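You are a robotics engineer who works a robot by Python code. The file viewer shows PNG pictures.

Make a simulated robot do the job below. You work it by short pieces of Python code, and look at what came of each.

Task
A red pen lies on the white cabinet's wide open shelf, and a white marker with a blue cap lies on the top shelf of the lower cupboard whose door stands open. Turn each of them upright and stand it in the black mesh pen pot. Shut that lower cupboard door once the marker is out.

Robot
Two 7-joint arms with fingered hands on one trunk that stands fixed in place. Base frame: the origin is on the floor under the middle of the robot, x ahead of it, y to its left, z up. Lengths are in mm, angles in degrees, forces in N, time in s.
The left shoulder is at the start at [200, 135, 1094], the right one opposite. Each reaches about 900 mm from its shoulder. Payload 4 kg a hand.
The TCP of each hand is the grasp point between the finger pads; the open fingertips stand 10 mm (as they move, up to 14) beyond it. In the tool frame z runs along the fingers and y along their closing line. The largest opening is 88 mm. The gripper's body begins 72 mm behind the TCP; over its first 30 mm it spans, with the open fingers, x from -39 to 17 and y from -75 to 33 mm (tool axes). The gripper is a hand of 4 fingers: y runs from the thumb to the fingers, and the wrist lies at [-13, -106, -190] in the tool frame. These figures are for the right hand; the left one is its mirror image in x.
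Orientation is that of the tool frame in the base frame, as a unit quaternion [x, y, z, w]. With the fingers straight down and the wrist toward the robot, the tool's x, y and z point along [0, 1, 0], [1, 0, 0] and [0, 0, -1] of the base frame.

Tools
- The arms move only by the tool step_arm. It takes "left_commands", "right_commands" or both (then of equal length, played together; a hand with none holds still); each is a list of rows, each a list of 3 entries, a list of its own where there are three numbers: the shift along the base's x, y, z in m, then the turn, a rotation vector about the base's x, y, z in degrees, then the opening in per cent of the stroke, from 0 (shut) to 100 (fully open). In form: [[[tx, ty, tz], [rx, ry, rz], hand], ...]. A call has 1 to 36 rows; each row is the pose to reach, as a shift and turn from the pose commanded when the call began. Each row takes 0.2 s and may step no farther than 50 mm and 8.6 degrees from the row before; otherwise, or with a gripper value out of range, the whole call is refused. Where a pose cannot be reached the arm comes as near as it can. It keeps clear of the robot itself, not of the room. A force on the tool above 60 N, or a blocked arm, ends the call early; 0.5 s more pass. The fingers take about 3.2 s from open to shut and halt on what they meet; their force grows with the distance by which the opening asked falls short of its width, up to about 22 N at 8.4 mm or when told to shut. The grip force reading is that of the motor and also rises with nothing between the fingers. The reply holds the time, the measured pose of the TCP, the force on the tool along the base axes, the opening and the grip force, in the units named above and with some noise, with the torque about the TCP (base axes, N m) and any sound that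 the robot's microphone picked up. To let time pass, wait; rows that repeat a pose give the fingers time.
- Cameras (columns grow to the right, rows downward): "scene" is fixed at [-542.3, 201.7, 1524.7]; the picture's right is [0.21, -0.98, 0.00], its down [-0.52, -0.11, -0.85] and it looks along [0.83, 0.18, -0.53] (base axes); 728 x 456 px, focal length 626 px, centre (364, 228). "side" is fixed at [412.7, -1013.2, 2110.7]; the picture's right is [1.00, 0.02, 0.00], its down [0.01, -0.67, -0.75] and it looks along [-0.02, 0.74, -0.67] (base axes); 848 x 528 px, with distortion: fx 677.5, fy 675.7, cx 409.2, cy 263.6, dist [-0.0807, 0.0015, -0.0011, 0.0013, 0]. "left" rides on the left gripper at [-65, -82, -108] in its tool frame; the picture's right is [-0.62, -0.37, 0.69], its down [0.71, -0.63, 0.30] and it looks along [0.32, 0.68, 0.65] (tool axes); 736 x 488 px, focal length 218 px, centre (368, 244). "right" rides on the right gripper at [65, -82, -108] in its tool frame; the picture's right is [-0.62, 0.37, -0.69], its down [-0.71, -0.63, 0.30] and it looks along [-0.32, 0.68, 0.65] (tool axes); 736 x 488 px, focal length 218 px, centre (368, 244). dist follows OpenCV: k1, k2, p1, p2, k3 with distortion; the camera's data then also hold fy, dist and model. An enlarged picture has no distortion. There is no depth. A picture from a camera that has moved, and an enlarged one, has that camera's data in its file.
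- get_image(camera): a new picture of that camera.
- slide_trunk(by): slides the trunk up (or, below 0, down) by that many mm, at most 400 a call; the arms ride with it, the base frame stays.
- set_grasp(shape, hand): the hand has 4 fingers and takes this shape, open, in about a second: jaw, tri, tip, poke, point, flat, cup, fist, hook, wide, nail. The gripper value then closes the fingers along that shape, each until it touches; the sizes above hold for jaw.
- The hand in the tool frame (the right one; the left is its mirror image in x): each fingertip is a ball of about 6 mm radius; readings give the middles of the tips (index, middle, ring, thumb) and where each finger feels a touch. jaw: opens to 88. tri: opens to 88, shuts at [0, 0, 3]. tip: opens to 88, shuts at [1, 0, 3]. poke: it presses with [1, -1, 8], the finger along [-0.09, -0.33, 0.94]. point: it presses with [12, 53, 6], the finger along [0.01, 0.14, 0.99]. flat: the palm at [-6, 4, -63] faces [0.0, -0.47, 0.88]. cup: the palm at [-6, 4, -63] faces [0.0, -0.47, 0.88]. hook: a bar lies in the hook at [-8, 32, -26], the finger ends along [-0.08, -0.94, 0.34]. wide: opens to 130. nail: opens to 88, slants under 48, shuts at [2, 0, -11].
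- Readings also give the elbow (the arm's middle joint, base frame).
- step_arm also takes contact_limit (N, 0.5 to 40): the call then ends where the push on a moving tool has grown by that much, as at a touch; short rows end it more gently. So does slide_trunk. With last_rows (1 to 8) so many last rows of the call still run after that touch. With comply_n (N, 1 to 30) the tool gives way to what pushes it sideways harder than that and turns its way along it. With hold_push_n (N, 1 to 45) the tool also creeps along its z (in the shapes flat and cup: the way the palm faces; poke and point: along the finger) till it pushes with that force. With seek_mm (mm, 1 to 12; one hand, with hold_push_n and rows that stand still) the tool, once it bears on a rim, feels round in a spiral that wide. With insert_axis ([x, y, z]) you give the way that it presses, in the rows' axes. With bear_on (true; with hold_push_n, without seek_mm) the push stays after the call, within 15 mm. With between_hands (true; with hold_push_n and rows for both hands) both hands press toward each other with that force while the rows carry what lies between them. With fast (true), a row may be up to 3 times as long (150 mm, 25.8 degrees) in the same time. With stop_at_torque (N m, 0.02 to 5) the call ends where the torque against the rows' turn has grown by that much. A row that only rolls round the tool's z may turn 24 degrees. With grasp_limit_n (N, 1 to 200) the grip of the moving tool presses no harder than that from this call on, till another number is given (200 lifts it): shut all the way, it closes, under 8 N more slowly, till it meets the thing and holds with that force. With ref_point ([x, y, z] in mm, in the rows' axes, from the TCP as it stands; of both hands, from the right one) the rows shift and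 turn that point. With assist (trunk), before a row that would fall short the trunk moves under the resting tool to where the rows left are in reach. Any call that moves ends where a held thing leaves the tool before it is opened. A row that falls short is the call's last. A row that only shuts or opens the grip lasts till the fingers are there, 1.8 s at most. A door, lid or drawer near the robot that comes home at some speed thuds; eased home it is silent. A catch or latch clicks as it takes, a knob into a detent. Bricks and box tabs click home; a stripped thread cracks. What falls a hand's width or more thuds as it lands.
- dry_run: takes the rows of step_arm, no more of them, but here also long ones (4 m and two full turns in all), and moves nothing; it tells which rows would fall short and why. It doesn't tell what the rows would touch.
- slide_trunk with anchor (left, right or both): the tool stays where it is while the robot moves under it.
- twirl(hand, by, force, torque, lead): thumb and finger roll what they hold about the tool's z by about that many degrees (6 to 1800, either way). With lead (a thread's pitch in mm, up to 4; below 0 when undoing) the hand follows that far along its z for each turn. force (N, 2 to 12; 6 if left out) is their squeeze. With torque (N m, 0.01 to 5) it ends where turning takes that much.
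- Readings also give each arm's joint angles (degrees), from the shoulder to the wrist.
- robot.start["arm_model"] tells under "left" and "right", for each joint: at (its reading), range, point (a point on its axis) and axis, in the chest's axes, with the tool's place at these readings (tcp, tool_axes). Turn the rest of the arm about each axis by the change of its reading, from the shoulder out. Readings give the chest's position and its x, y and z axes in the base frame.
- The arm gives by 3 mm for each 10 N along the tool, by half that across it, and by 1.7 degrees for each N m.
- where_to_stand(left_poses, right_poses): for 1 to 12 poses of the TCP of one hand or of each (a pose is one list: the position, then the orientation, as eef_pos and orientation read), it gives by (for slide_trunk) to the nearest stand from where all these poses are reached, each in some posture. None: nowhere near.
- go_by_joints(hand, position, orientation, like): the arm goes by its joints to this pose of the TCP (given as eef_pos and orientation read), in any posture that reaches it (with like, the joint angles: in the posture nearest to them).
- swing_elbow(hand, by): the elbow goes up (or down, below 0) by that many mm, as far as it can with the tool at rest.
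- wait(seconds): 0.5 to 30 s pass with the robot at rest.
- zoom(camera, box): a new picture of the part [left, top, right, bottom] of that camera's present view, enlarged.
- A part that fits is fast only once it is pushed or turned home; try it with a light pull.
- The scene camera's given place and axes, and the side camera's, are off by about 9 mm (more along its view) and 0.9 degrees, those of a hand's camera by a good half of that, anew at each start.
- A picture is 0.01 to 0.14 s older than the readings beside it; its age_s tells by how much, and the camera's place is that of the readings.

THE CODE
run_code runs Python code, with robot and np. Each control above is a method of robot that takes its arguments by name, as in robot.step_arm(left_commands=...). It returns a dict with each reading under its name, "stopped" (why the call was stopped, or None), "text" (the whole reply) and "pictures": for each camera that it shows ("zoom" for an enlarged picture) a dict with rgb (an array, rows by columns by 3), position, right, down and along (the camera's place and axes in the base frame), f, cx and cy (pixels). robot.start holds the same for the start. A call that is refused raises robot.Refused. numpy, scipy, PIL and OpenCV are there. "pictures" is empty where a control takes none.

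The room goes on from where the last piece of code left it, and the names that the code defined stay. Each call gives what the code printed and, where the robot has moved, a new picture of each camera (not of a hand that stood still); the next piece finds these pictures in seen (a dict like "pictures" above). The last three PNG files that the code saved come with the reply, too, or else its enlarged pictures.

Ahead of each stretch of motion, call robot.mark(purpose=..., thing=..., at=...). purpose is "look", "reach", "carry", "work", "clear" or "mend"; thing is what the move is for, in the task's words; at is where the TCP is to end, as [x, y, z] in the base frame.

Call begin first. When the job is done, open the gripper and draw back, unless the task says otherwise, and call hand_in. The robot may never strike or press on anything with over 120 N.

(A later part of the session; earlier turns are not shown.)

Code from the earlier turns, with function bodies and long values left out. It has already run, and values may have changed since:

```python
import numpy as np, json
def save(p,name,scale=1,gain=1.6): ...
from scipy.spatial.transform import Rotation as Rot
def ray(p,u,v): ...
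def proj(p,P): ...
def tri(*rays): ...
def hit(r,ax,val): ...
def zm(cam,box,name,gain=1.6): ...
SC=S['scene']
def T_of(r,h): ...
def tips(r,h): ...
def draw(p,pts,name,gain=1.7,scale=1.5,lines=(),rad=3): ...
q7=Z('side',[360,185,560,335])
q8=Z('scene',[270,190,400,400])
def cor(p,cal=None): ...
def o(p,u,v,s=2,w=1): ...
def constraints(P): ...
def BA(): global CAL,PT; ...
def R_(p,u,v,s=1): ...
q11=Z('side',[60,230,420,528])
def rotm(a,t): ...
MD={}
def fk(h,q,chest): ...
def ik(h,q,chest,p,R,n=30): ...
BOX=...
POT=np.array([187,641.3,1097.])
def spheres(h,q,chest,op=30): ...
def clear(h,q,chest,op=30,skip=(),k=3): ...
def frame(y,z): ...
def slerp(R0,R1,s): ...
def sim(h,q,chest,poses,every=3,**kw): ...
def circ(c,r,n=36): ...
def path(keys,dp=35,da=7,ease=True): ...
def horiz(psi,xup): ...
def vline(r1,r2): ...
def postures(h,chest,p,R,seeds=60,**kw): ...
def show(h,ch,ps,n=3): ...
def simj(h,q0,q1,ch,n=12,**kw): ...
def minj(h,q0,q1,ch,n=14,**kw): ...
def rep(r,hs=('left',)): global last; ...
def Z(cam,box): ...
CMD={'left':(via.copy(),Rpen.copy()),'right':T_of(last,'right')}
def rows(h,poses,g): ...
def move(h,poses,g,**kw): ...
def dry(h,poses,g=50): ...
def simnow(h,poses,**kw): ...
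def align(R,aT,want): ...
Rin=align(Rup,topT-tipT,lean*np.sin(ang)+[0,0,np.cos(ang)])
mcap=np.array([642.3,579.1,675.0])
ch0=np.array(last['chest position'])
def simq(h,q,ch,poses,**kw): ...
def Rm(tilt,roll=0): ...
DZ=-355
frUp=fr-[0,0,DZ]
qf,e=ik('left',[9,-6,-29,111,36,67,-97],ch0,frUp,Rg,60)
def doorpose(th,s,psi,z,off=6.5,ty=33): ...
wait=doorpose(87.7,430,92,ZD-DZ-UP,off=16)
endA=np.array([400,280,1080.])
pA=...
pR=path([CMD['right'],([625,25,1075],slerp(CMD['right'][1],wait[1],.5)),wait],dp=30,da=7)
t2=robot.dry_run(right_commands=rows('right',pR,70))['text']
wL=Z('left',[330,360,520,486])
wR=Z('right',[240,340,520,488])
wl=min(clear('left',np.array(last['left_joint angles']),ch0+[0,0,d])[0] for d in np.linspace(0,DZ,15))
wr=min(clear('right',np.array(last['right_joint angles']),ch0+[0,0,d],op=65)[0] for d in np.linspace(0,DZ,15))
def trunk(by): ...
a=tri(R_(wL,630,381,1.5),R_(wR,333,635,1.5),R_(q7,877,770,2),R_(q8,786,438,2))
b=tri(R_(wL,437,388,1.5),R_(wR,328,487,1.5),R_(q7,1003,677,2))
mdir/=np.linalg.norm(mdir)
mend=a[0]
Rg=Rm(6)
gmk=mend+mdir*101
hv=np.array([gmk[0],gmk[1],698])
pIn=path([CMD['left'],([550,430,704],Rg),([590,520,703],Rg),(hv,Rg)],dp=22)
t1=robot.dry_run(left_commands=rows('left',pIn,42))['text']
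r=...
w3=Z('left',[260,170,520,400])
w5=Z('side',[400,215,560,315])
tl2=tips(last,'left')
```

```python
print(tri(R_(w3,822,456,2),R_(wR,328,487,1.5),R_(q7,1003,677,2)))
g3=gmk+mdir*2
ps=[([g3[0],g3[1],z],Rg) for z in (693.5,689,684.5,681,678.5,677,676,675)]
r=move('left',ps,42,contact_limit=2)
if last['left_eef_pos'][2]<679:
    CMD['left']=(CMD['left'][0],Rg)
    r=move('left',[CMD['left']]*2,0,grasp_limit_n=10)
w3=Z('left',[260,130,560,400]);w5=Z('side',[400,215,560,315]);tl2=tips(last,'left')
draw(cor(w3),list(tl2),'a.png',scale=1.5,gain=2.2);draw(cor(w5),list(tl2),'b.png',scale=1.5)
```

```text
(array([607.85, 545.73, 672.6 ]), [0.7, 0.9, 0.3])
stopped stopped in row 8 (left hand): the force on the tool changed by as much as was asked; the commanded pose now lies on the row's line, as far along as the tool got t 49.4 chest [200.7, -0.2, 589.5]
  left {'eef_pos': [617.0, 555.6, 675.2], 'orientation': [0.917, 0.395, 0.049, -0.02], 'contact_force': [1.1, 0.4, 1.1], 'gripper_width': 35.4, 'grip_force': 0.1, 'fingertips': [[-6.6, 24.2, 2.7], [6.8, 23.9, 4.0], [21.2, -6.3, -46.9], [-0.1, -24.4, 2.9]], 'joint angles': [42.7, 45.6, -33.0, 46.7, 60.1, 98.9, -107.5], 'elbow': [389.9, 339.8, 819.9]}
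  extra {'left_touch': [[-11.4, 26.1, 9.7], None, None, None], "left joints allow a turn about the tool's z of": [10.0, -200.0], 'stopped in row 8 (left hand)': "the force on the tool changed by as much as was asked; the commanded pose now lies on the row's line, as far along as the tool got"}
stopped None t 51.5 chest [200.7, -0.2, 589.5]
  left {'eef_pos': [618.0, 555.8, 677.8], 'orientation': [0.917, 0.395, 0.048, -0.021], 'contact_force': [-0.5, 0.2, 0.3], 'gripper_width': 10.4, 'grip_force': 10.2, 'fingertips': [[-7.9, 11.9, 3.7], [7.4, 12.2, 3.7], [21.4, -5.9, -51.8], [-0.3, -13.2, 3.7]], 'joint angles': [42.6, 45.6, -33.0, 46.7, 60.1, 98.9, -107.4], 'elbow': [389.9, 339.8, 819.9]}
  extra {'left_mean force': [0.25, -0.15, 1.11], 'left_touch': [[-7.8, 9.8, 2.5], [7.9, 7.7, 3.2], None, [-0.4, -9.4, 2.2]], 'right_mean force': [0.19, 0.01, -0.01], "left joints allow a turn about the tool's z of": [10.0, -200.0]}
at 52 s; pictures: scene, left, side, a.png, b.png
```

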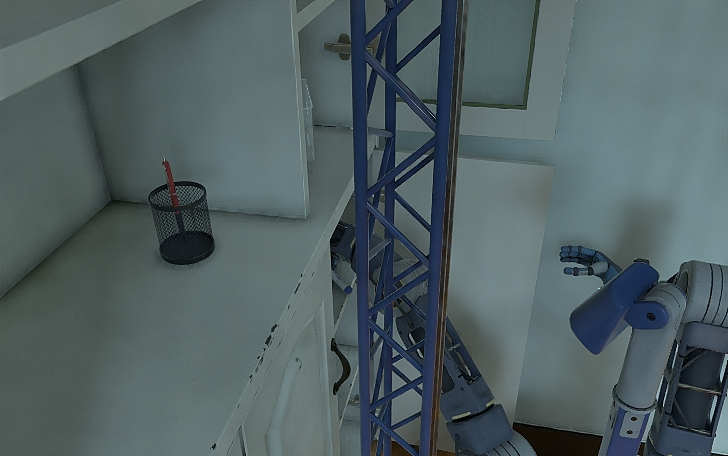

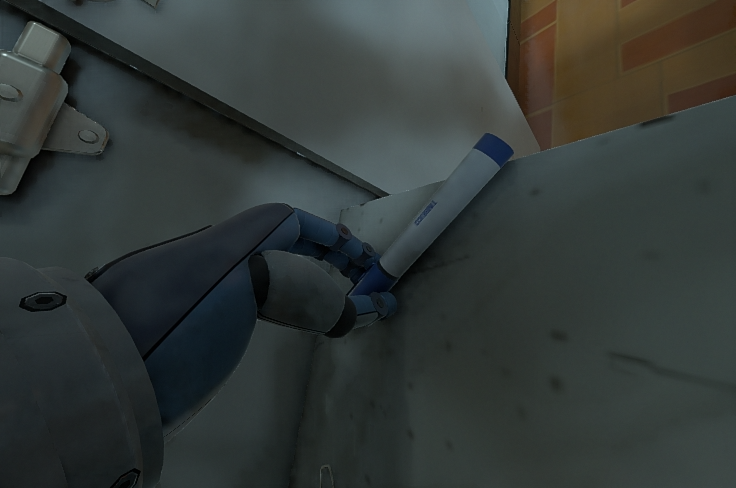

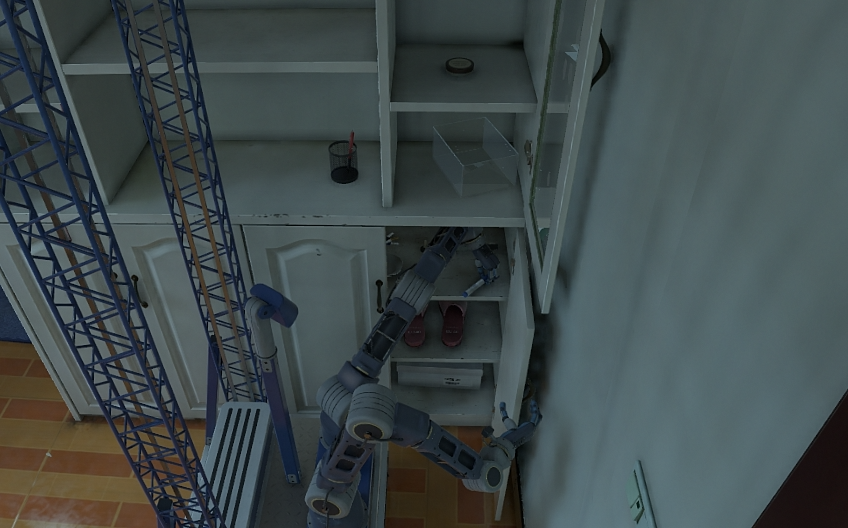

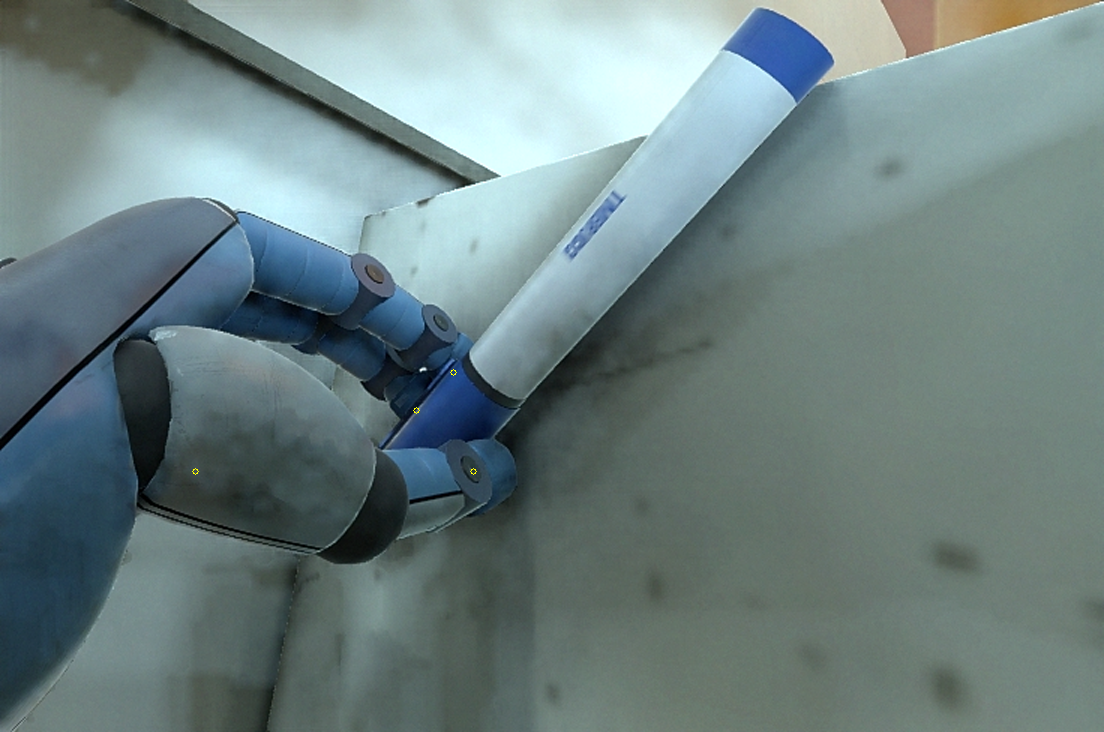

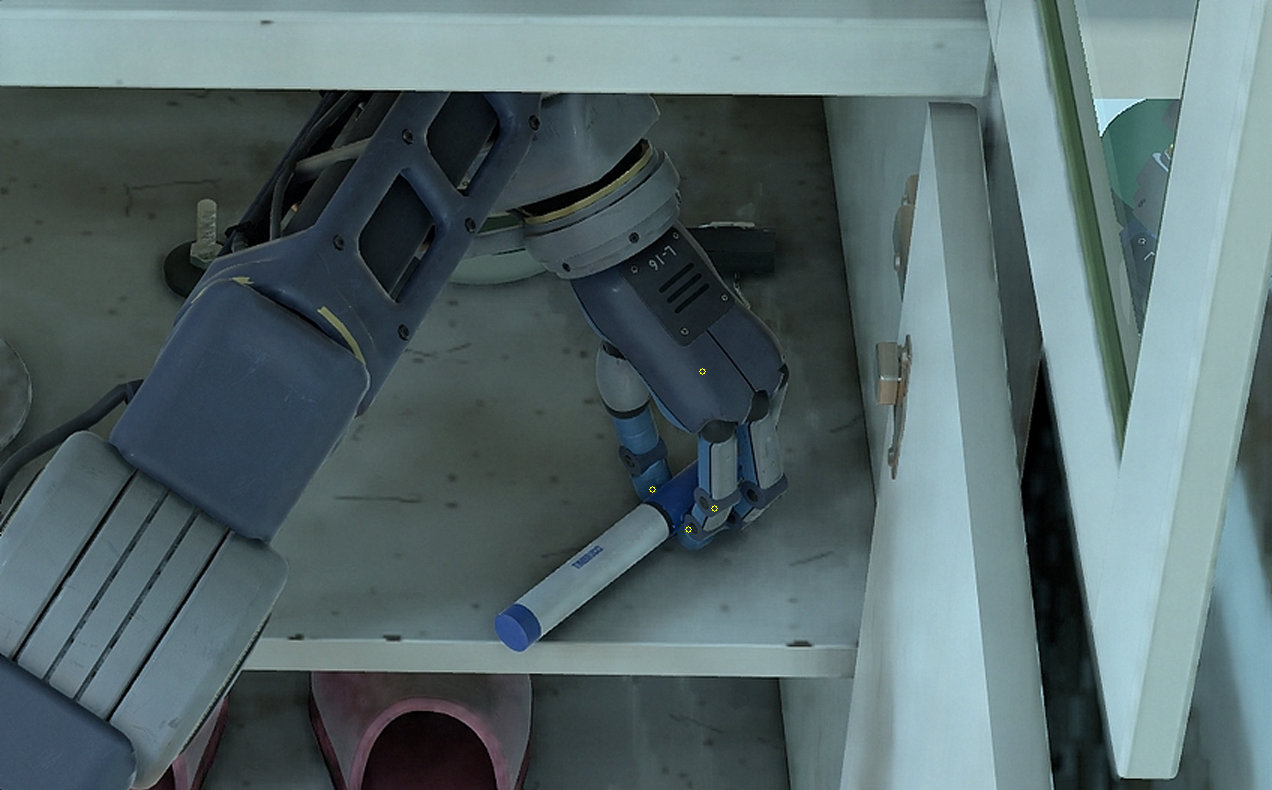

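```python
robot.mark(purpose='carry',thing='white marker with a blue cap',at=[175,628,1119])
p=np.array([g3[0],g3[1],676.]);CMD['left']=(p,Rg)
r=move('left',[(p+[0,0,d],Rg) for d in (3,9,15,20)],0)
w3=Z('left',[260,130,560,400]);w5=Z('side',[400,215,560,315]);tl2=tips(last,'left')
draw(cor(w3),list(tl2),'a.png',scale=1.5,gain=2.2);draw(cor(w5),list(tl2),'b.png',scale=1.5)
fr2=np.array([520,290,702.])
pOut=path([CMD['left'],([585,510,699],Rg),([548,420,700],Rg),(fr2,Rg)],dp=24)
q=simnow('left',pOut,skip=('shelf',))
endT=np.array([-102.5,0,-8.3]);capT=np.array([34,0,6.])
for UP in (150,200):
  for psi in (80,95):
    ch2=np.array(last['chest position'])+[0,0,UP];Rp=align(horiz(psi,True),capT-endT,[0,0,1]);print('UP',UP,'psi',psi)
    pC=path([(fr2+[0,0,UP],Rg),([455,320,1020],slerp(Rg,Rp,.3)),([280,410,1185],slerp(Rg,Rp,.75)),([190,530,1225],Rp),([175,627,1222],Rp)])
    qq=sim('left',q,ch2,pC+path([([175,627,1222],Rp),([175,627,1119],Rp)]),op=12)
```

```text
stopped None t 52.7 chest [200.7, -0.2, 589.5]
  left {'eef_pos': [618.1, 556.2, 696.3], 'orientation': [0.917, 0.395, 0.048, -0.021], 'contact_force': [0.0, -0.8, -0.2], 'gripper_width': 10.8, 'grip_force': 10.0, 'fingertips': [[-7.9, 11.9, 3.7], [6.8, 11.8, 3.1], [21.0, -3.5, -54.8], [-0.3, -13.2, 3.7]], 'joint angles': [44.2, 46.4, -32.2, 41.0, 60.6, 101.6, -103.8], 'elbow': [387.8, 348.0, 814.7]}
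  extra {'left_touch': [[-7.4, 8.1, 1.6], [7.0, 8.4, 2.7], None, [-0.4, -9.0, 2.1]], "left joints allow a turn about the tool's z of": [10.0, -200.0]}
0 [612. 549. 697.] [  43.   44.  -33.   46.   59.  100. -106.] e0 elb [387. 334. 828.] [(25, 'palm/hinge'), (32, 'wrist/counter'), (39, 'fing/sidewall')]
3 [577. 495. 699.] [  34.   31.  -36.   70.   54.   93. -113.] e0 elb [361. 269. 885.] [(29, 'wrist/counter'), (35, 'fore/counter'), (50, 'palm/hinge')]
6 [551. 429. 700.] [  25.   18.  -37.   88.   48.   85. -114.] e0 elb [318. 214. 923.] [(27, 'fore/counter'), (29, 'wrist/counter'), (61, 'wrist/clearbox')]
9 [532. 361. 701.] [  16.    6.  -36.  101.   42.   76. -109.] e0 elb [259. 175. 945.] [(30, 'wrist/counter'), (39, 'fore/counter'), (67, 'flange/counter')]
12 [521. 298. 702.] [  10.   -4.  -32.  111.   37.   68. -100.] e0 elb [203. 155. 952.] [(61, 'wrist/counter'), (79, 'fore/counter'), (97, 'flange/counter')]
13 [520. 290. 702.] [ 10.  -5. -31. 112.  37.  67. -99.] e0 elb [196. 153. 952.] [(67, 'wrist/counter'), (85, 'fore/counter'), (100, 'fing/door')]
UP 150 psi 80
0 [517. 291. 866.] [  9.  -7. -30. 111.  35.  67. -97.] e0 elb [ 184.  151. 1102.] [(59, 'wrist/counter'), (66, 'flange/counter'), (84, 'fore/counter')]
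3 [488. 304. 955.] [ 11. -18. -24. 104.  21.  66. -86.] e0 elb [ 119.  134. 1093.] [(113, 'elbow/mast'), (121, 'flange/counter'), (126, 'fing/counter')]
6 [ 439.  327. 1044.] [ 15. -26. -19.  97.  10.  66. -83.] e0 elb [  73.  112. 1078.] [(89, 'elbow/mast'), (121, 'upper/mast'), (124, 'fore/mast')]
9 [ 371.  357. 1117.] [ 18. -33. -19.  90.   4.  66. -87.] e0 elb [  38.   94. 1061.] [(81, 'elbow/mast'), (96, 'fore/mast'), (111, 'upper/mast')]
12 [ 295.  399. 1176.] [ 18. -39. -24.  88.  -2.  59. -96.] e0 elb [   4.   85. 1040.] [(71, 'fore/mast'), (74, 'elbow/mast'), (97, 'fing/divider')]
15 [ 226.  464. 1212.] [  13.  -46.  -32.   89.   -6.   43. -108.] e0 elb [ -34.  100. 1015.] [(25, 'fore/mast'), (50, 'elbow/mast'), (71, 'fing/divider')]
18 [ 184.  556. 1225.] [  -1.  -48.  -45.   83.  -10.   35. -119.] e0 elb [ -49.  167. 1001.] [(-37, 'fore/mast'), (-16, 'elbow/mast'), (17, 'upper/mast')]
21 [ 175.  627. 1222.] [ -15.  -47.  -56.   71.  -11.   39. -123.] e0 elb [ -33.  228. 1001.] [(-63, 'elbow/mast'), (-33, 'fore/mast'), (-6, 'upper/mast')]
24 [ 175.  627. 1153.] [ -10.  -54.  -55.   87.  -13.   30. -126.] e0 elb [-70. 212. 968.] [(-62, 'elbow/mast'), (-62, 'fore/mast'), (-25, 'upper/mast')]
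26 [ 175.  627. 1119.] [  -8.  -57.  -56.   94.  -13.   26. -127.] e0 elb [-85. 207. 952.] [(-62, 'fore/mast'), (-57, 'elbow/mast'), (-25, 'upper/mast')]
UP 150 psi 95
0 [517. 291. 866.] [  9.  -7. -30. 111.  34.  67. -96.] e0 elb [ 184.  151. 1102.] [(60, 'wrist/counter'), (67, 'flange/counter'), (84, 'fore/counter')]
3 [487. 305. 956.] [ 11. -18. -22. 104.  18.  66. -82.] e0 elb [ 120.  133. 1093.] [(115, 'elbow/mast'), (126, 'flange/counter'), (126, 'fing/counter')]
6 [ 438.  328. 1045.] [ 17. -26. -15.  96.   5.  67. -76.] e0 elb [  79.  108. 1080.] [(96, 'elbow/mast'), (127, 'upper/mast'), (132, 'fing/counter')]
9 [ 370.  357. 1118.] [ 21. -32. -14.  90.  -5.  66. -79.] e0 elb [  48.   85. 1065.] [(94, 'elbow/mast'), (113, 'fore/mast'), (122, 'upper/mast')]
12 [ 294.  399. 1176.] [ 24. -38. -17.  89. -12.  58. -85.] e0 elb [  20.   66. 1047.] [(96, 'fing/divider'), (97, 'elbow/mast'), (99, 'fore/mast')]
15 [ 227.  464. 1212.] [ 23. -42. -26.  93. -19.  38. -92.] e0 elb [  -4.   63. 1031.] [(62, 'fing/divider'), (74, 'fore/mast'), (87, 'palm/divider')]
18 [ 184.  556. 1225.] [  11.  -41.  -42.   90.  -23.   24. -100.] e0 elb [ -15.  118. 1031.] [(21, 'fore/mast'), (37, 'elbow/mast'), (67, 'upper/mast')]
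21 [ 175.  627. 1222.] [  -5.  -40.  -55.   80.  -23.   25. -106.] e0 elb [ -10.  182. 1031.] [(-18, 'elbow/mast'), (-5, 'fore/mast'), (29, 'upper/mast')]
24 [ 175.  627. 1153.] [   1.  -44.  -55.   95.  -25.   15. -105.] e0 elb [ -36.  162. 1014.] [(-23, 'fore/mast'), (-10, 'elbow/mast'), (26, 'upper/mast')]
26 [ 175.  627. 1119.] [   2.  -46.  -57.  102.  -26.   10. -106.] e0 elb [ -46.  155. 1006.] [(-27, 'fore/mast'), (-4, 'elbow/mast'), (2, 'fing/pot')]
UP 200 psi 80
0 [515. 292. 914.] [  9.  -8. -30. 112.  34.  66. -97.] e0 elb [ 180.  150. 1151.] [(88, 'flange/counter'), (91, 'wrist/counter'), (94, 'wrist/clearbox')]
3 [473. 311. 993.] [ 13. -22. -22. 110.  18.  59. -87.] e0 elb [  94.  125. 1136.] [(97, 'elbow/mast'), (125, 'fing/counter'), (129, 'upper/mast')]
6 [ 413.  339. 1071.] [ 19. -33. -18. 107.   8.  57. -86.] e0 elb [  38.   92. 1111.] [(83, 'elbow/mast'), (104, 'fore/mast'), (112, 'upper/mast')]
9 [ 343.  371. 1139.] [ 21. -40. -20. 102.   2.  56. -92.] e0 elb [   3.   72. 1088.] [(85, 'fore/mast'), (86, 'elbow/mast'), (109, 'upper/mast')]
12 [ 270.  419. 1191.] [  20.  -47.  -26.  101.   -4.   46. -102.] e0 elb [ -32.   68. 1060.] [(58, 'fore/mast'), (82, 'elbow/mast'), (84, 'fing/divider')]
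15 [ 206.  493. 1221.] [  11.  -52.  -37.  100.   -9.   32. -113.] e0 elb [ -66.  105. 1035.] [(-2, 'fore/mast'), (44, 'elbow/mast'), (62, 'upper/mast')]
18 [ 177.  591. 1224.] [  -5.  -53.  -50.   89.  -12.   30. -122.] e0 elb [ -69.  186. 1027.] [(-61, 'fore/mast'), (-35, 'elbow/mast'), (-4, 'upper/mast')]
21 [ 175.  627. 1209.] [ -10.  -54.  -55.   86.  -13.   30. -125.] e0 elb [ -68.  215. 1020.] [(-64, 'elbow/mast'), (-61, 'fore/mast'), (-25, 'upper/mast')]
24 [ 175.  627. 1130.] [  -7.  -61.  -57.  101.  -16.   21. -128.] e0 elb [-100.  205.  981.] [(-62, 'fore/mast'), (-54, 'elbow/mast'), (-24, 'upper/mast')]
25 [ 175.  627. 1119.] [  -7.  -62.  -58.  103.  -16.   20. -128.] e0 elb [-104.  204.  975.] [(-62, 'fore/mast'), (-53, 'elbow/mast'), (-23, 'upper/mast')]
UP 200 psi 95
0 [515. 292. 914.] [  9.  -8. -30. 112.  34.  66. -96.] e0 elb [ 181.  150. 1151.] [(88, 'flange/counter'), (91, 'wrist/counter'), (95, 'wrist/clearbox')]
3 [476. 310. 990.] [ 13. -21. -20. 110.  15.  59. -82.] e0 elb [ 100.  125. 1138.] [(102, 'elbow/mast'), (125, 'fing/counter'), (133, 'thumb/counter')]
6 [ 416.  337. 1068.] [ 21. -32. -13. 106.   1.  58. -78.] e0 elb [  49.   86. 1116.] [(93, 'elbow/mast'), (119, 'fore/mast'), (121, 'upper/mast')]
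9 [ 345.  370. 1138.] [ 25. -38. -14. 102.  -7.  56. -81.] e0 elb [  19.   58. 1094.] [(104, 'elbow/mast'), (109, 'fore/mast'), (123, 'fing/divider')]
12 [ 272.  417. 1190.] [ 28. -44. -19. 103. -15.  44. -88.] e0 elb [  -6.   39. 1073.] [(82, 'fing/divider'), (100, 'fore/mast'), (111, 'palm/divider')]
15 [ 207.  492. 1220.] [ 24. -46. -31. 105. -21.  24. -95.] e0 elb [ -24.   55. 1064.] [(58, 'fore/mast'), (63, 'fing/divider'), (80, 'palm/divider')]
18 [ 177.  591. 1224.] [   7.  -43.  -49.   96.  -24.   17. -103.] e0 elb [ -32.  133. 1068.] [(-2, 'fore/mast'), (18, 'elbow/mast'), (49, 'upper/mast')]
21 [ 175.  627. 1209.] [   0.  -44.  -55.   94.  -25.   16. -105.] e0 elb [ -35.  164. 1065.] [(-22, 'fore/mast'), (-12, 'elbow/mast'), (26, 'upper/mast')]
24 [ 175.  627. 1130.] [   4.  -48.  -59.  109.  -27.    4. -106.] e0 elb [ -55.  150. 1047.] [(-31, 'fore/mast'), (0, 'elbow/mast'), (12, 'fing/pot')]
25 [ 175.  627. 1119.] [   4.  -48.  -59.  110.  -28.    2. -106.] e0 elb [ -58.  149. 1044.] [(-31, 'fore/mast'), (1, 'elbow/mast'), (2, 'fing/pot')]
at 53 s; pictures: scene, left, side, a.png, b.png
```

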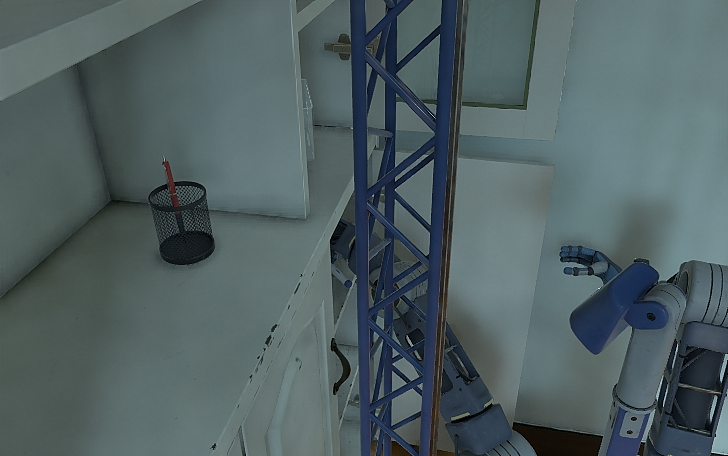

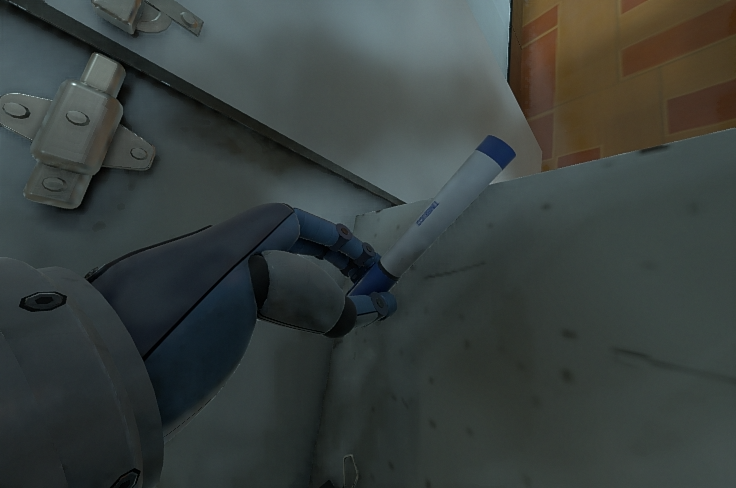

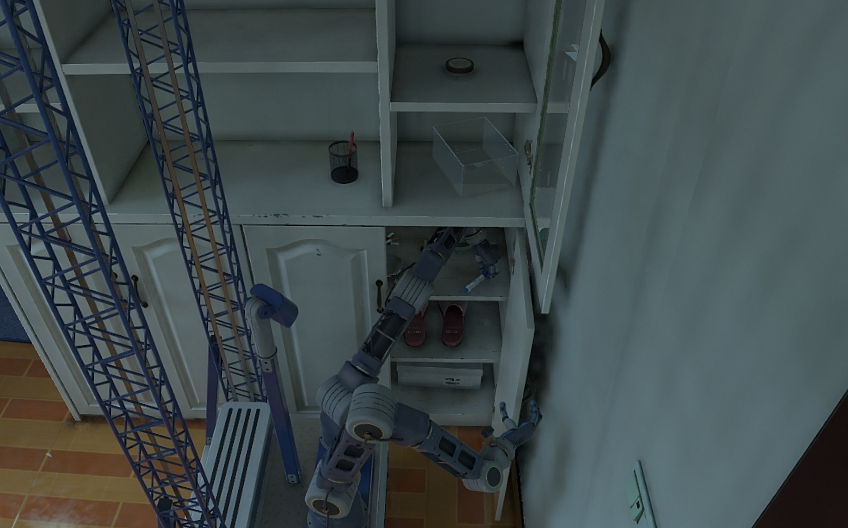

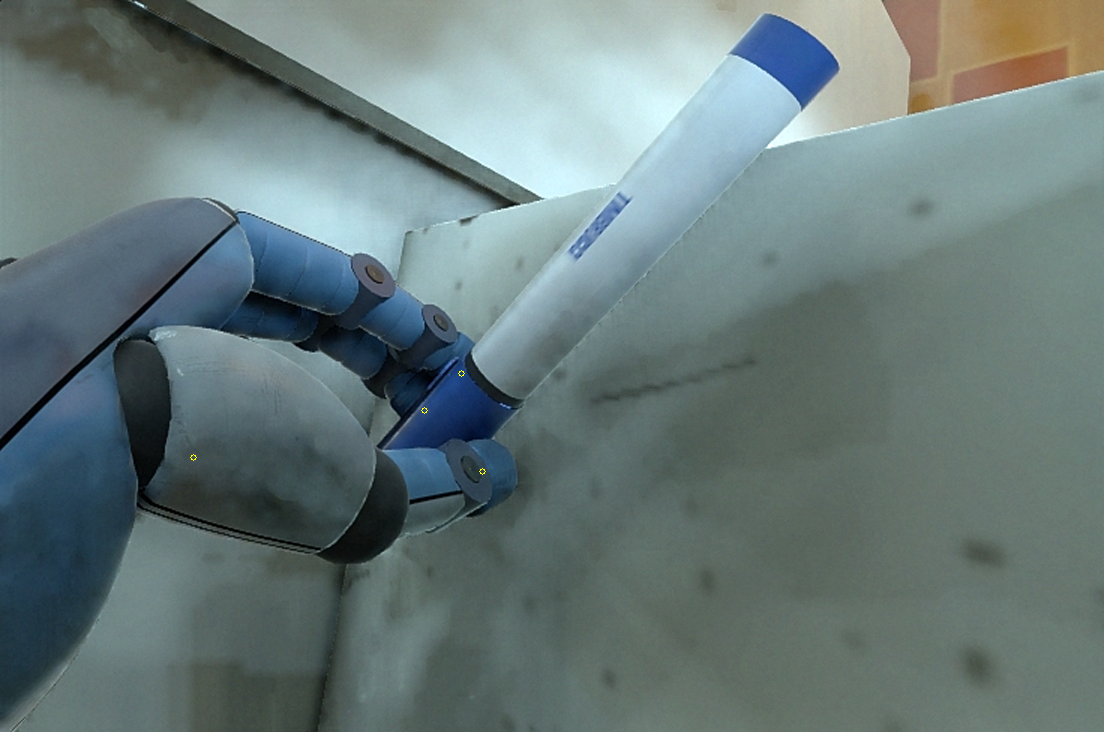

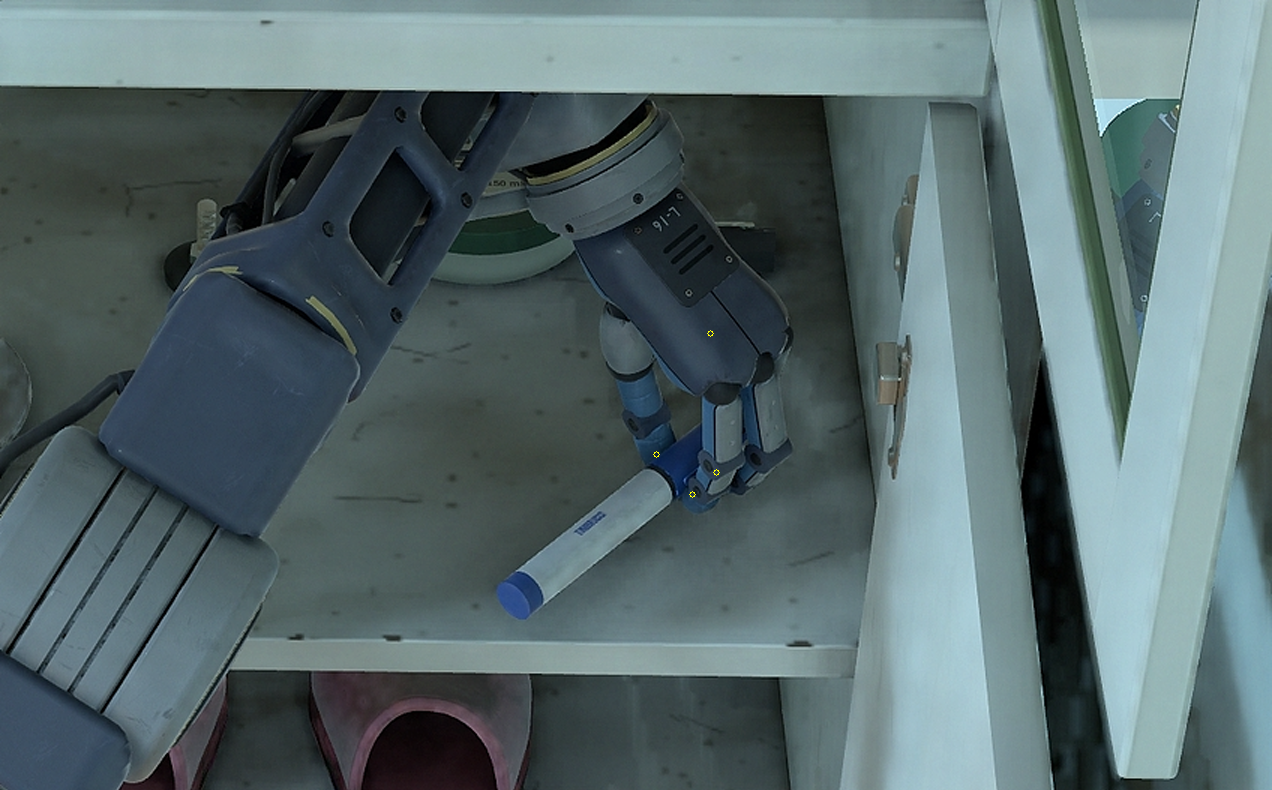

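```python
pT,RT=T_of(last,'left')
A,ea=tri(R_(w3,795,42,1.5),R_(w5,515,600,1.5));B,eb=tri(R_(w3,491,382,1.5),R_(w5,661,487,1.5))
endT=RT.T@(A-pT);c0=RT.T@(B-pT);aT=(c0-endT)/np.linalg.norm(c0-endT);capT=endT+aT*137;print(endT,ea,c0,eb,aT)
UP=150;ch2=np.array(last['chest position'])+[0,0,UP];qo=q.copy()
for psi in (95,):
    Rp=align(horiz(psi,True),aT,[0,0,1])
    for tgt,f in [([420,300,1070],.45),([360,330,1130],.6)]:
      for seed in ([85,-22,15,95,20,66,-90],):
        Rv=slerp(Rg,Rp,f);qv,e=ik('left',seed,ch2,np.array(tgt,float),Rv,60);print('via',tgt,qv.round(),e)
        simj('left',qo,qv,ch2,n=7)
        pC=path([(tgt,Rv),([265,420,1195],slerp(Rg,Rp,.82)),([190,535,1225],Rp),([175,627,1222],Rp)])
        qq=sim('left',qv,ch2,pC+path([([175,627,1222],Rp),([175,627,1119],Rp)]),op=12)
```

```text
[-104.28    1.39   -7.06] [1.3, 1.3] [-14.88   1.38   1.21] [0.2, 0.2] [ 1.   -0.    0.09]
via [420, 300, 1070] [  73.  -33.   12.   98.   33.   72. -100.] 0.020352931667769414
0.00 [520. 290. 852.] wr [ 438.  357. 1042.] elb [ 196.  153. 1102.] [(47, 'wrist/counter'), (59, 'flange/counter'), (73, 'fore/counter')]
0.17 [503. 310. 894.] wr [ 401.  361. 1079.] elb [ 168.  139. 1101.] [(65, 'flange/counter'), (65, 'wrist/counter'), (85, 'wrist/clearbox')]
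0.33 [482. 324. 936.] wr [ 364.  352. 1116.] elb [ 146.  115. 1098.] [(83, 'flange/counter'), (90, 'wrist/divider'), (95, 'palm/counter')]
0.50 [460. 329. 976.] wr [ 331.  331. 1151.] elb [ 133.   84. 1092.] [(108, 'wrist/divider'), (108, 'thumb/counter'), (113, 'fing/counter')]
0.67 [ 440.  326. 1013.] wr [ 307.  298. 1183.] elb [ 130.   48. 1085.] [(127, 'fing/counter'), (129, 'thumb/counter'), (138, 'palm/counter')]
0.83 [ 426.  315. 1045.] wr [ 295.  257. 1209.] elb [ 138.   10. 1074.] [(150, 'fing/counter'), (158, 'thumb/counter'), (168, 'palm/counter')]
1.00 [ 420.  300. 1070.] wr [ 298.  211. 1227.] elb [ 158.  -27. 1062.] [(175, 'fing/counter'), (190, 'thumb/counter'), (198, 'palm/counter')]
0 [ 411.  304. 1079.] [  73.  -34.   10.   97.   32.   72. -101.] e0 elb [ 157.  -29. 1060.] [(172, 'fing/counter'), (189, 'fing/clearbox'), (191, 'thumb/counter')]
3 [ 350.  341. 1135.] [  73.  -35.    1.   93.   31.   68. -109.] e0 elb [ 150.  -33. 1057.] [(152, 'fing/divider'), (166, 'fing/clearbox'), (172, 'thumb/divider')]
6 [ 285.  399. 1184.] [  71.  -34.   -9.   92.   33.   57. -120.] e0 elb [ 138.  -23. 1060.] [(97, 'fing/divider'), (126, 'palm/divider'), (133, 'thumb/divider')]
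9 [ 223.  470. 1214.] [  62.  -31.  -22.   94.   40.   40. -137.] e0 elb [ 113.    3. 1066.] [(60, 'fing/divider'), (84, 'palm/divider'), (104, 'fing/rshelf')]
12 [ 184.  560. 1225.] [  43.  -24.  -42.   89.   51.   32. -154.] e0 elb [  94.   70. 1080.] [(78, 'fing/divider'), (78, 'palm/divider'), (95, 'fore/mast')]
15 [ 175.  627. 1222.] [  25.  -14.  -66.   79.   62.   38. -162.] e0 elb [ 118.  133. 1093.] [(87, 'fing/divider'), (87, 'palm/divider'), (100, 'fore/mast')]
18 [ 175.  627. 1153.] [  17.  -28.  -61.   95.   54.   22. -170.] e0 elb [  43.  120. 1066.] [(35, 'fing/pot'), (41, 'thumb/pot'), (43, 'palm/pot')]
20 [ 175.  627. 1119.] [  12.  -36.  -60.  101.   47.   13. -170.] e0 elb [   1.  126. 1043.] [(2, 'fing/pot'), (15, 'cam/counter'), (16, 'fore/mast')]
via [360, 330, 1130] [  74.  -36.    3.   94.   31.   68. -107.] 0.10758785933404728
0.00 [520. 290. 852.] wr [ 438.  357. 1042.] elb [ 196.  153. 1102.] [(47, 'wrist/counter'), (59, 'flange/counter'), (73, 'fore/counter')]
0.17 [499. 323. 900.] wr [ 391.  366. 1084.] elb [ 165.  139. 1101.] [(62, 'flange/counter'), (65, 'wrist/counter'), (81, 'wrist/clearbox')]
0.33 [471. 348. 950.] wr [ 344.  361. 1126.] elb [ 140.  113. 1097.] [(77, 'flange/counter'), (78, 'wrist/divider'), (82, 'palm/counter')]
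0.50 [438. 362. 999.] wr [ 299.  339. 1165.] elb [ 124.   80. 1090.] [(88, 'fing/counter'), (88, 'thumb/counter'), (99, 'palm/counter')]
0.67 [ 406.  363. 1047.] wr [ 264.  302. 1200.] elb [ 120.   40. 1081.] [(111, 'fing/counter'), (119, 'thumb/counter'), (131, 'flange/divider')]
0.83 [ 378.  351. 1091.] wr [ 242.  253. 1230.] elb [ 129.   -1. 1068.] [(147, 'fing/counter'), (150, 'fing/clearbox'), (153, 'thumb/divider')]
1.00 [ 360.  330. 1130.] wr [ 238.  197. 1252.] elb [ 151.  -40. 1053.] [(174, 'fing/divider'), (175, 'fing/clearbox'), (184, 'thumb/divider')]
0 [ 351.  337. 1137.] [  74.  -36.    2.   94.   31.   67. -109.] e0 elb [ 150.  -40. 1054.] [(158, 'fing/divider'), (170, 'fing/clearbox'), (178, 'thumb/divider')]
3 [ 289.  392. 1181.] [  71.  -34.   -8.   92.   32.   58. -119.] e0 elb [ 139.  -26. 1059.] [(103, 'fing/divider'), (132, 'palm/divider'), (137, 'thumb/divider')]
6 [ 227.  467. 1213.] [  62.  -31.  -21.   94.   39.   41. -136.] e0 elb [ 115.    2. 1066.] [(60, 'fing/divider'), (84, 'palm/divider'), (104, 'fing/rshelf')]
9 [ 184.  558. 1225.] [  43.  -24.  -41.   89.   50.   32. -154.] e0 elb [  94.   68. 1080.] [(78, 'fing/divider'), (78, 'palm/divider'), (95, 'fore/mast')]
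12 [ 175.  627. 1222.] [  25.  -14.  -66.   79.   62.   38. -162.] e0 elb [ 118.  133. 1093.] [(87, 'fing/divider'), (87, 'palm/divider'), (100, 'fore/mast')]
15 [ 175.  627. 1153.] [  17.  -28.  -61.   95.   54.   22. -170.] e0 elb [  43.  120. 1066.] [(35, 'fing/pot'), (41, 'thumb/pot'), (43, 'palm/pot')]
17 [ 175.  627. 1119.] [  12.  -36.  -60.  101.   47.   13. -170.] e0 elb [   1.  126. 1043.] [(2, 'fing/pot'), (15, 'cam/counter'), (16, 'fore/mast')]
at 53 s; pictures: none, as the robot has not moved
```

```python
def setpost(ch):
    BOX['post']=([45,-25,ch[2]-190],[95,25,ch[2]+640]);BOX['head']=([40,-45,ch[2]+500],[165,45,ch[2]+660])
    BOX['rarm']=([140,-220,ch[2]-100],[380,-80,ch[2]+410])
print('post',vline(R_(q11,962,478,2),R_(SC,630,430)))
chL=np.array(last['chest position']);res=[]
ovp=np.array([175,627,1222.]);dn=np.array([175,627,1119.])
for UP in (100,150):
  ch2=chL+[0,0,UP];setpost(ch2)
  for psi in (85,100,115,130):
    Rp=align(horiz(psi,True),aT,[0,0,1]);tail=path([(ovp,Rp),(dn+[0,0,30],Rp)],dp=50,ease=False)
    for f1,f2,f3 in [(.15,.45,.85),(.3,.7,.95)]:
        v1=np.array([470,335,1030.]);keys=[(v1,slerp(Rg,Rp,f1)),([280,420,1180],slerp(Rg,Rp,f2)),([190,535,1225],slerp(Rg,Rp,f3)),(ovp,Rp)]
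        qq,w,mg,em=simq('left',qo,ch2,path([(fr2+[0,0,UP],Rg)]+keys,dp=45,da=8,ease=False)+tail,skip=('pot',),op=12)
        res.append((min(w[0],40)+min(mg,15)-em*5,UP,psi,f1,'rows',w,mg,em,qq.round()))
        for j1 in (80,115):
            qv,e=ik('left',[j1,-22,j1-65,95,20,66,-90],ch2,v1,keys[0][1],60);wj=minj('left',qo,qv,ch2,n=6)
            qq,w,mg,em=simq('left',qv,ch2,path(keys,dp=45,da=8,ease=False)+tail,skip=('pot',),op=12);w=min(w,wj)
            res.append((min(w[0],40)+min(mg,15)-em*5,UP,psi,f1,j1,w,mg,em,qq.round()))
for x in sorted(res,key=lambda x:-x[0])[:14]: print(x)
print()
for x in sorted([x for x in res if x[4]=='rows'],key=lambda x:-x[0])[:5]: print(x)
```

```text
post [56.14 -3.43]
(42, 100, 85, 0.15, 'rows', (40, 'fore/mast'), 2, 0, array([   8.,  -25.,  -73.,   80.,   51.,   40., -162.]))
(42, 150, 130, 0.15, 115, (43, 'fing/divider'), 2, 0, array([ 111.,  -13.,   19.,  101.,   14.,   -3., -103.]))
(39, 150, 130, 0.15, 80, (28, 'elbow/post'), 11, 0, array([113., -13.,  21., 101.,  -1.,  -3., -87.]))
(38, 100, 130, 0.3, 80, (23, 'elbow/post'), 16, 0, array([108., -11.,  17.,  90., -13.,   6., -77.]))
(36, 100, 115, 0.3, 115, (29, 'elbow/post'), 7, 0, array([  94.,  -11.,   -3.,   90.,   74.,   20., -165.]))
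(35, 100, 85, 0.15, 80, (33, 'wrist/counter'), 2, 0, array([   9.,  -23.,  -74.,   80.,   55.,   42., -164.]))
(34, 100, 85, 0.15, 115, (32, 'wrist/counter'), 2, 0, array([   9.,  -23.,  -74.,   80.,   55.,   42., -164.]))
(32, 100, 130, 0.15, 80, (35, 'wrist/counter'), 2, 1, array([108., -11.,  17.,  90., -12.,   6., -78.]))
(31, 100, 130, 0.15, 115, (34, 'wrist/counter'), 2, 1, array([116., -12.,  23.,  90.,   6.,   6., -95.]))
(29, 100, 100, 0.3, 115, (27, 'elbow/post'), 2, 0, array([  48.,  -12.,  -48.,   87.,   73.,   34., -170.]))
(28, 100, 130, 0.3, 115, (26, 'elbow/rarm'), 2, 0, array([116., -12.,  23.,  90.,   6.,   6., -95.]))
(23, 100, 115, 0.15, 115, (31, 'elbow/post'), 2, 2, array([  69.,  -12.,  -22.,   90.,   62.,   15., -158.]))
(20, 100, 115, 0.3, 80, (5, 'elbow/post'), 20, 0, array([  59.,  -13.,  -30.,   90.,   54.,   13., -152.]))
(19, 100, 100, 0.15, 'rows', (17, 'elbow/post'), 2, 0, array([  23.,  -21.,  -58.,   87.,   48.,   23., -156.]))

(42, 100, 85, 0.15, 'rows', (40, 'fore/mast'), 2, 0, array([   8.,  -25.,  -73.,   80.,   51.,   40., -162.]))
(19, 100, 100, 0.15, 'rows', (17, 'elbow/post'), 2, 0, array([  23.,  -21.,  -58.,   87.,   48.,   23., -156.]))
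(12, 150, 100, 0.15, 'rows', (-3, 'elbow/post'), 19, 0, array([  10.,  -36.,  -56.,   98.,    1.,    9., -123.]))
(11, 100, 130, 0.15, 'rows', (14, 'elbow/post'), 2, 1, array([ 74., -11., -10.,  90., -58.,  11., -38.]))
(6, 100, 100, 0.3, 'rows', (-9, 'elbow/post'), 36, 0, array([   4.,  -35.,  -56.,   87.,  -20.,   18., -103.]))
at 53 s; pictures: none, as the robot has not moved
```

```python
import time
def clear(h,q,chest,op=30,skip=(),k=3):
    sp=spheres(h,q,chest,op);C=np.array([s[1] for s in sp]);r=np.array([s[2] for s in sp])
    nb=[b for b in BOX if b not in skip];lo=np.array([BOX[b][0] for b in nb],float);hi=np.array([BOX[b][1] for b in nb],float)
    D=np.linalg.norm(np.maximum(np.maximum(lo[None]-C[:,None],C[:,None]-hi[None]),0),axis=2)-r[:,None]
    if 'pot' not in skip:
        d=np.hypot(np.maximum(np.linalg.norm(C[:,:2]-POT[:2],axis=1)-41,0),np.maximum(np.maximum(C[:,2]-POT[2],1001-C[:,2]),0))-r
        D=np.c_[D,d];nb=nb+['pot']
    out=[];seen_=set()
    for ix in np.argsort(D,axis=None):
        i,j=divmod(ix,len(nb));nm=sp[i][0]+'/'+nb[j]
        if nm not in seen_: seen_.add(nm);out.append((round(float(D[i,j]),1),nm))
        if len(out)==k: break
    return out
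ovp=np.array([178,625,1214.]);dn=np.array([178,625,1119.])
def build(x):
    UP,psi,f1,f2,f3=x[:5]
    Rp=align(horiz(psi,True),aT,[0,0.035,1])
    return UP,Rp,[(fr2+[0,0,UP],Rg),(x[5:8],slerp(Rg,Rp,f1)),(x[8:11],slerp(Rg,Rp,f2)),([x[11],545,1216],slerp(Rg,Rp,f3)),(ovp,Rp)]
def score(x):
    UP,Rp,keys=build(x);ch2=chL+[0,0,UP];setpost(ch2)
    q1,w,mg,em=simq('left',qo,ch2,path(keys,dp=50,da=10,ease=False)+path([(ovp,Rp),(dn+[0,0,25],Rp)],dp=40,ease=False),skip=('pot',),op=12)
    q2,e=ik('left',q1,ch2,dn,Rp);rg=MD['left']['rg'];mg=min(mg,np.minimum(q2-rg[:,0],rg[:,1]-q2).min())
    return min(w[0],42)+1.5*min(mg,14)-5*em,w,mg,q2.round()
x=np.array([105,88,.15,.45,.85,470,335,1030,280,420,1180,190.]);sg=np.array([10,4,.05,.06,.05,20,15,25,20,15,15,12])
best=score(x);rng=np.random.default_rng(1);t0=time.time();n=0
while time.time()-t0<35 and best[0]<63:
    y=x+sg*rng.normal(size=12)*(rng.random(12)<.5);y[4]=min(y[4],1);s=score(y);n+=1
    if s[0]>best[0]: x,best=y,s
print(n,x,best)
UP,Rp,keys=build(x);ch2=chL+[0,0,UP];setpost(ch2)
qq=sim('left',qo,ch2,path(keys)+path([(ovp,Rp),(dn,Rp)]),every=2,op=12)
```

```text
984 [  95.05   89.82    0.13    0.51    0.81  453.47  339.68  999.21  322.06  402.66 1180.05  155.07] (61.1, (40.1, 'elbow/post'), 14, array([  10.,  -30.,  -64.,   87.,   39.,   29., -154.]))
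0 [518. 293. 810.] [ 10.  -6. -31. 110.  36.  68. -97.] e0 elb [ 191.  152. 1047.] [(38.7, 'wrist/counter'), (58.2, 'flange/counter'), (64.3, 'fore/counter')]
2 [504. 305. 866.] [ 10.  -9. -31. 102.  31.  75. -92.] e0 elb [ 174.  149. 1046.] [(52.3, 'wrist/counter'), (57.7, 'flange/counter'), (69.3, 'elbow/post')]
4 [483. 320. 928.] [ 11. -10. -32.  91.  29.  83. -88.] e0 elb [ 166.  148. 1046.] [(63.8, 'elbow/post'), (76.9, 'flange/counter'), (83.1, 'wrist/clearbox')]
6 [459. 337. 988.] [ 13. -10. -33.  80.  27.  90. -86.] e0 elb [ 164.  147. 1045.] [(62.1, 'elbow/post'), (78.1, 'wrist/divider'), (83.2, 'upper/post')]
8 [ 430.  352. 1047.] [ 14. -10. -34.  69.  24.  95. -86.] e0 elb [ 161.  147. 1045.] [(60.5, 'elbow/post'), (81.8, 'upper/post'), (88.2, 'wrist/divider')]
10 [ 397.  366. 1104.] [ 15. -10. -37.  56.  22.  99. -87.] e0 elb [ 164.  148. 1045.] [(62.7, 'elbow/post'), (83.7, 'upper/post'), (95.1, 'elbow/head')]
12 [ 357.  384. 1155.] [ 16.  -8. -44.  44.  24. 101. -92.] e0 elb [ 169.  152. 1046.] [(68.9, 'elbow/post'), (89.0, 'upper/post'), (97.4, 'elbow/head')]
14 [ 306.  412. 1186.] [ 18. -10. -51.  41.  25.  98. -99.] e0 elb [ 154.  150. 1044.] [(59.9, 'elbow/post'), (77.7, 'fing/divider'), (81.0, 'upper/post')]
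16 [ 249.  445. 1200.] [   9.  -11.  -71.   38.   31.   97. -108.] e0 elb [ 140.  161. 1041.] [(62.3, 'fing/divider'), (65.0, 'elbow/post'), (84.4, 'upper/post')]
18 [ 195.  484. 1210.] [ -11.  -15.  -90.   32.   27.   94. -112.] e0 elb [ 113.  189. 1032.] [(71.7, 'wrist/mast'), (76.7, 'fore/mast'), (82.7, 'fing/divider')]
20 [ 156.  536. 1216.] [ -12.  -19.  -91.   37.   26.   82. -120.] e0 elb [  91.  196. 1025.] [(54.4, 'fore/mast'), (59.7, 'wrist/mast'), (64.3, 'elbow/mast')]
22 [ 164.  594. 1215.] [  -1.  -19.  -83.   54.   33.   58. -133.] e0 elb [  87.  173. 1027.] [(65.9, 'fore/mast'), (67.9, 'elbow/mast'), (70.1, 'elbow/post')]
24 [ 178.  625. 1214.] [  -2.  -20.  -80.   61.   36.   44. -140.] e0 elb [  84.  176. 1026.] [(63.7, 'elbow/mast'), (67.2, 'fore/mast'), (72.7, 'elbow/post')]
26 [ 178.  625. 1180.] [   6.  -23.  -71.   72.   38.   38. -146.] e0 elb [  67.  156. 1021.] [(53.0, 'elbow/post'), (55.1, 'fore/mast'), (57.8, 'elbow/mast')]
28 [ 178.  625. 1129.] [  10.  -29.  -65.   85.   39.   30. -153.] e0 elb [  37.  140. 1009.] [(14.6, 'fing/pot'), (27.9, 'thumb/pot'), (29.7, 'palm/pot')]
29 [ 178.  625. 1119.] [  10.  -30.  -64.   87.   39.   29. -154.] e0 elb [  30.  138. 1005.] [(4.9, 'fing/pot'), (19.6, 'cam/counter'), (23.4, 'thumb/pot')]
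at 53 s; pictures: none, as the robot has not moved
```

```python
UP=95;x[0]=95;UP,Rp,keys=build(x)
r=move('left',pOut,0)
if not r['stopped']:
    r=trunk(95)
    keys[0]=CMD['left'];pC=path(keys,dp=30,da=6);setpost(np.array(last['chest position']))
    chk=simq('left',np.array(last['left_joint angles']),np.array(last['chest position']),pC,op=12);print(len(pC),chk)
    print(np.array([p+R@endT for p,R in pC])[::2].round())
    t1=robot.dry_run(left_commands=rows('left',pC,0))['text'];print(t1)
    if not r['stopped'] and t1.startswith('every row') and chk[1][0]>30: r=move('left',pC,0)
```

```text
stopped None t 55.7 chest [200.6, -0.3, 589.6]
  left {'eef_pos': [520.3, 291.5, 702.8], 'orientation': [0.917, 0.395, 0.048, -0.021], 'contact_force': [0.1, -0.4, -0.5], 'gripper_width': 10.8, 'grip_force': 9.5, 'fingertips': [[-7.9, 11.9, 3.7], [6.8, 11.8, 3.1], [21.0, -3.5, -54.8], [-0.3, -13.2, 3.7]], 'joint angles': [13.7, -5.0, -27.4, 111.3, 37.0, 68.0, -99.3], 'elbow': [195.5, 151.3, 950.4]}
  extra {'left_touch': [[-7.8, 8.0, 1.9], [7.3, 7.9, 3.0], None, [-0.5, -9.5, 1.9]], "left joints allow a turn about the tool's z of": [100.0, -180.0]}
stopped None t 57.4 chest [201.2, 0.1, 684.2]
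  left {'eef_pos': [521.4, 289.7, 798.0], 'orientation': [0.917, 0.395, 0.048, -0.021], 'contact_force': [0.4, -0.3, 0.1], 'gripper_width': 10.9, 'grip_force': 10.2, 'fingertips': [[-7.9, 11.9, 3.7], [6.8, 11.8, 3.1], [21.0, -3.5, -54.8], [-0.3, -13.2, 3.7]], 'joint angles': [10.0, -5.1, -30.7, 111.4, 36.7, 67.7, -99.0], 'elbow': [195.2, 153.2, 1045.4]}
  right {'eef_pos': [660.8, 14.7, 832.8], 'orientation': [-0.492, -0.507, -0.491, 0.51], 'contact_force': [-0.2, 0.0, -0.6], 'gripper_width': 63.5, 'grip_force': 0.0, 'fingertips': [[4.9, 35.6, 3.0], [-9.5, 37.1, 3.0], [-22.5, 37.1, -0.4], [-0.1, -38.8, 3.4]], 'joint angles': [12.3, 12.8, 6.0, 123.5, 110.7, 69.7, -50.1], 'elbow': [313.4, -155.4, 1028.2]}
  extra {'left_touch': [[-8.3, 8.2, 1.6], [7.1, 8.4, 2.7], None, [-0.4, -8.1, 1.3]]}
28 (array([  -2.17,  -19.68,  -80.88,   61.14,   36.58,   44.64, -140.07]), (38.8, 'wrist/counter'), 13, 0)
[[ 448.  215.  804.]
 [ 437.  225.  849.]
 [ 421.  238.  900.]
 [ 403.  251.  948.]
 [ 383.  266.  991.]
 [ 361.  280. 1030.]
 [ 337.  296. 1066.]
 [ 308.  320. 1095.]
 [ 269.  354. 1108.]
 [ 224.  390. 1114.]
 [ 180.  430. 1118.]
 [ 146.  483. 1118.]
 [ 151.  552. 1114.]
 [ 173.  612. 1110.]]
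every row is in reach
left fingertips at the last pose, as now bent (base frame): [[190.0, 630.0, 1207.0], [190.0, 628.0, 1222.0], [174.0, 570.0, 1232.0], [165.0, 629.0, 1215.0]]
stopped None t 63.4 chest [201.0, 0.1, 684.3]
  left {'eef_pos': [178.0, 627.4, 1213.3], 'orientation': [-0.488, -0.485, -0.513, 0.513], 'contact_force': [0.5, -0.4, 0.3], 'gripper_width': 11.4, 'grip_force': 9.5, 'fingertips': [[-6.9, 11.4, 3.4], [5.8, 11.8, 2.9], [20.7, -1.8, -54.8], [-0.3, -13.2, 3.7]], 'joint angles': [-3.1, -18.7, -83.5, 60.1, 38.4, 46.0, -140.4], 'elbow': [91.2, 178.3, 1028.0]}
  extra {'left_touch': [[-6.5, 7.5, 1.3], [7.1, 8.2, 2.1], None, [0.0, -8.8, 2.6]], "left joints allow a turn about the tool's z of": [50.0, -40.0]}
at 63 s; pictures: scene, right, left, side
```

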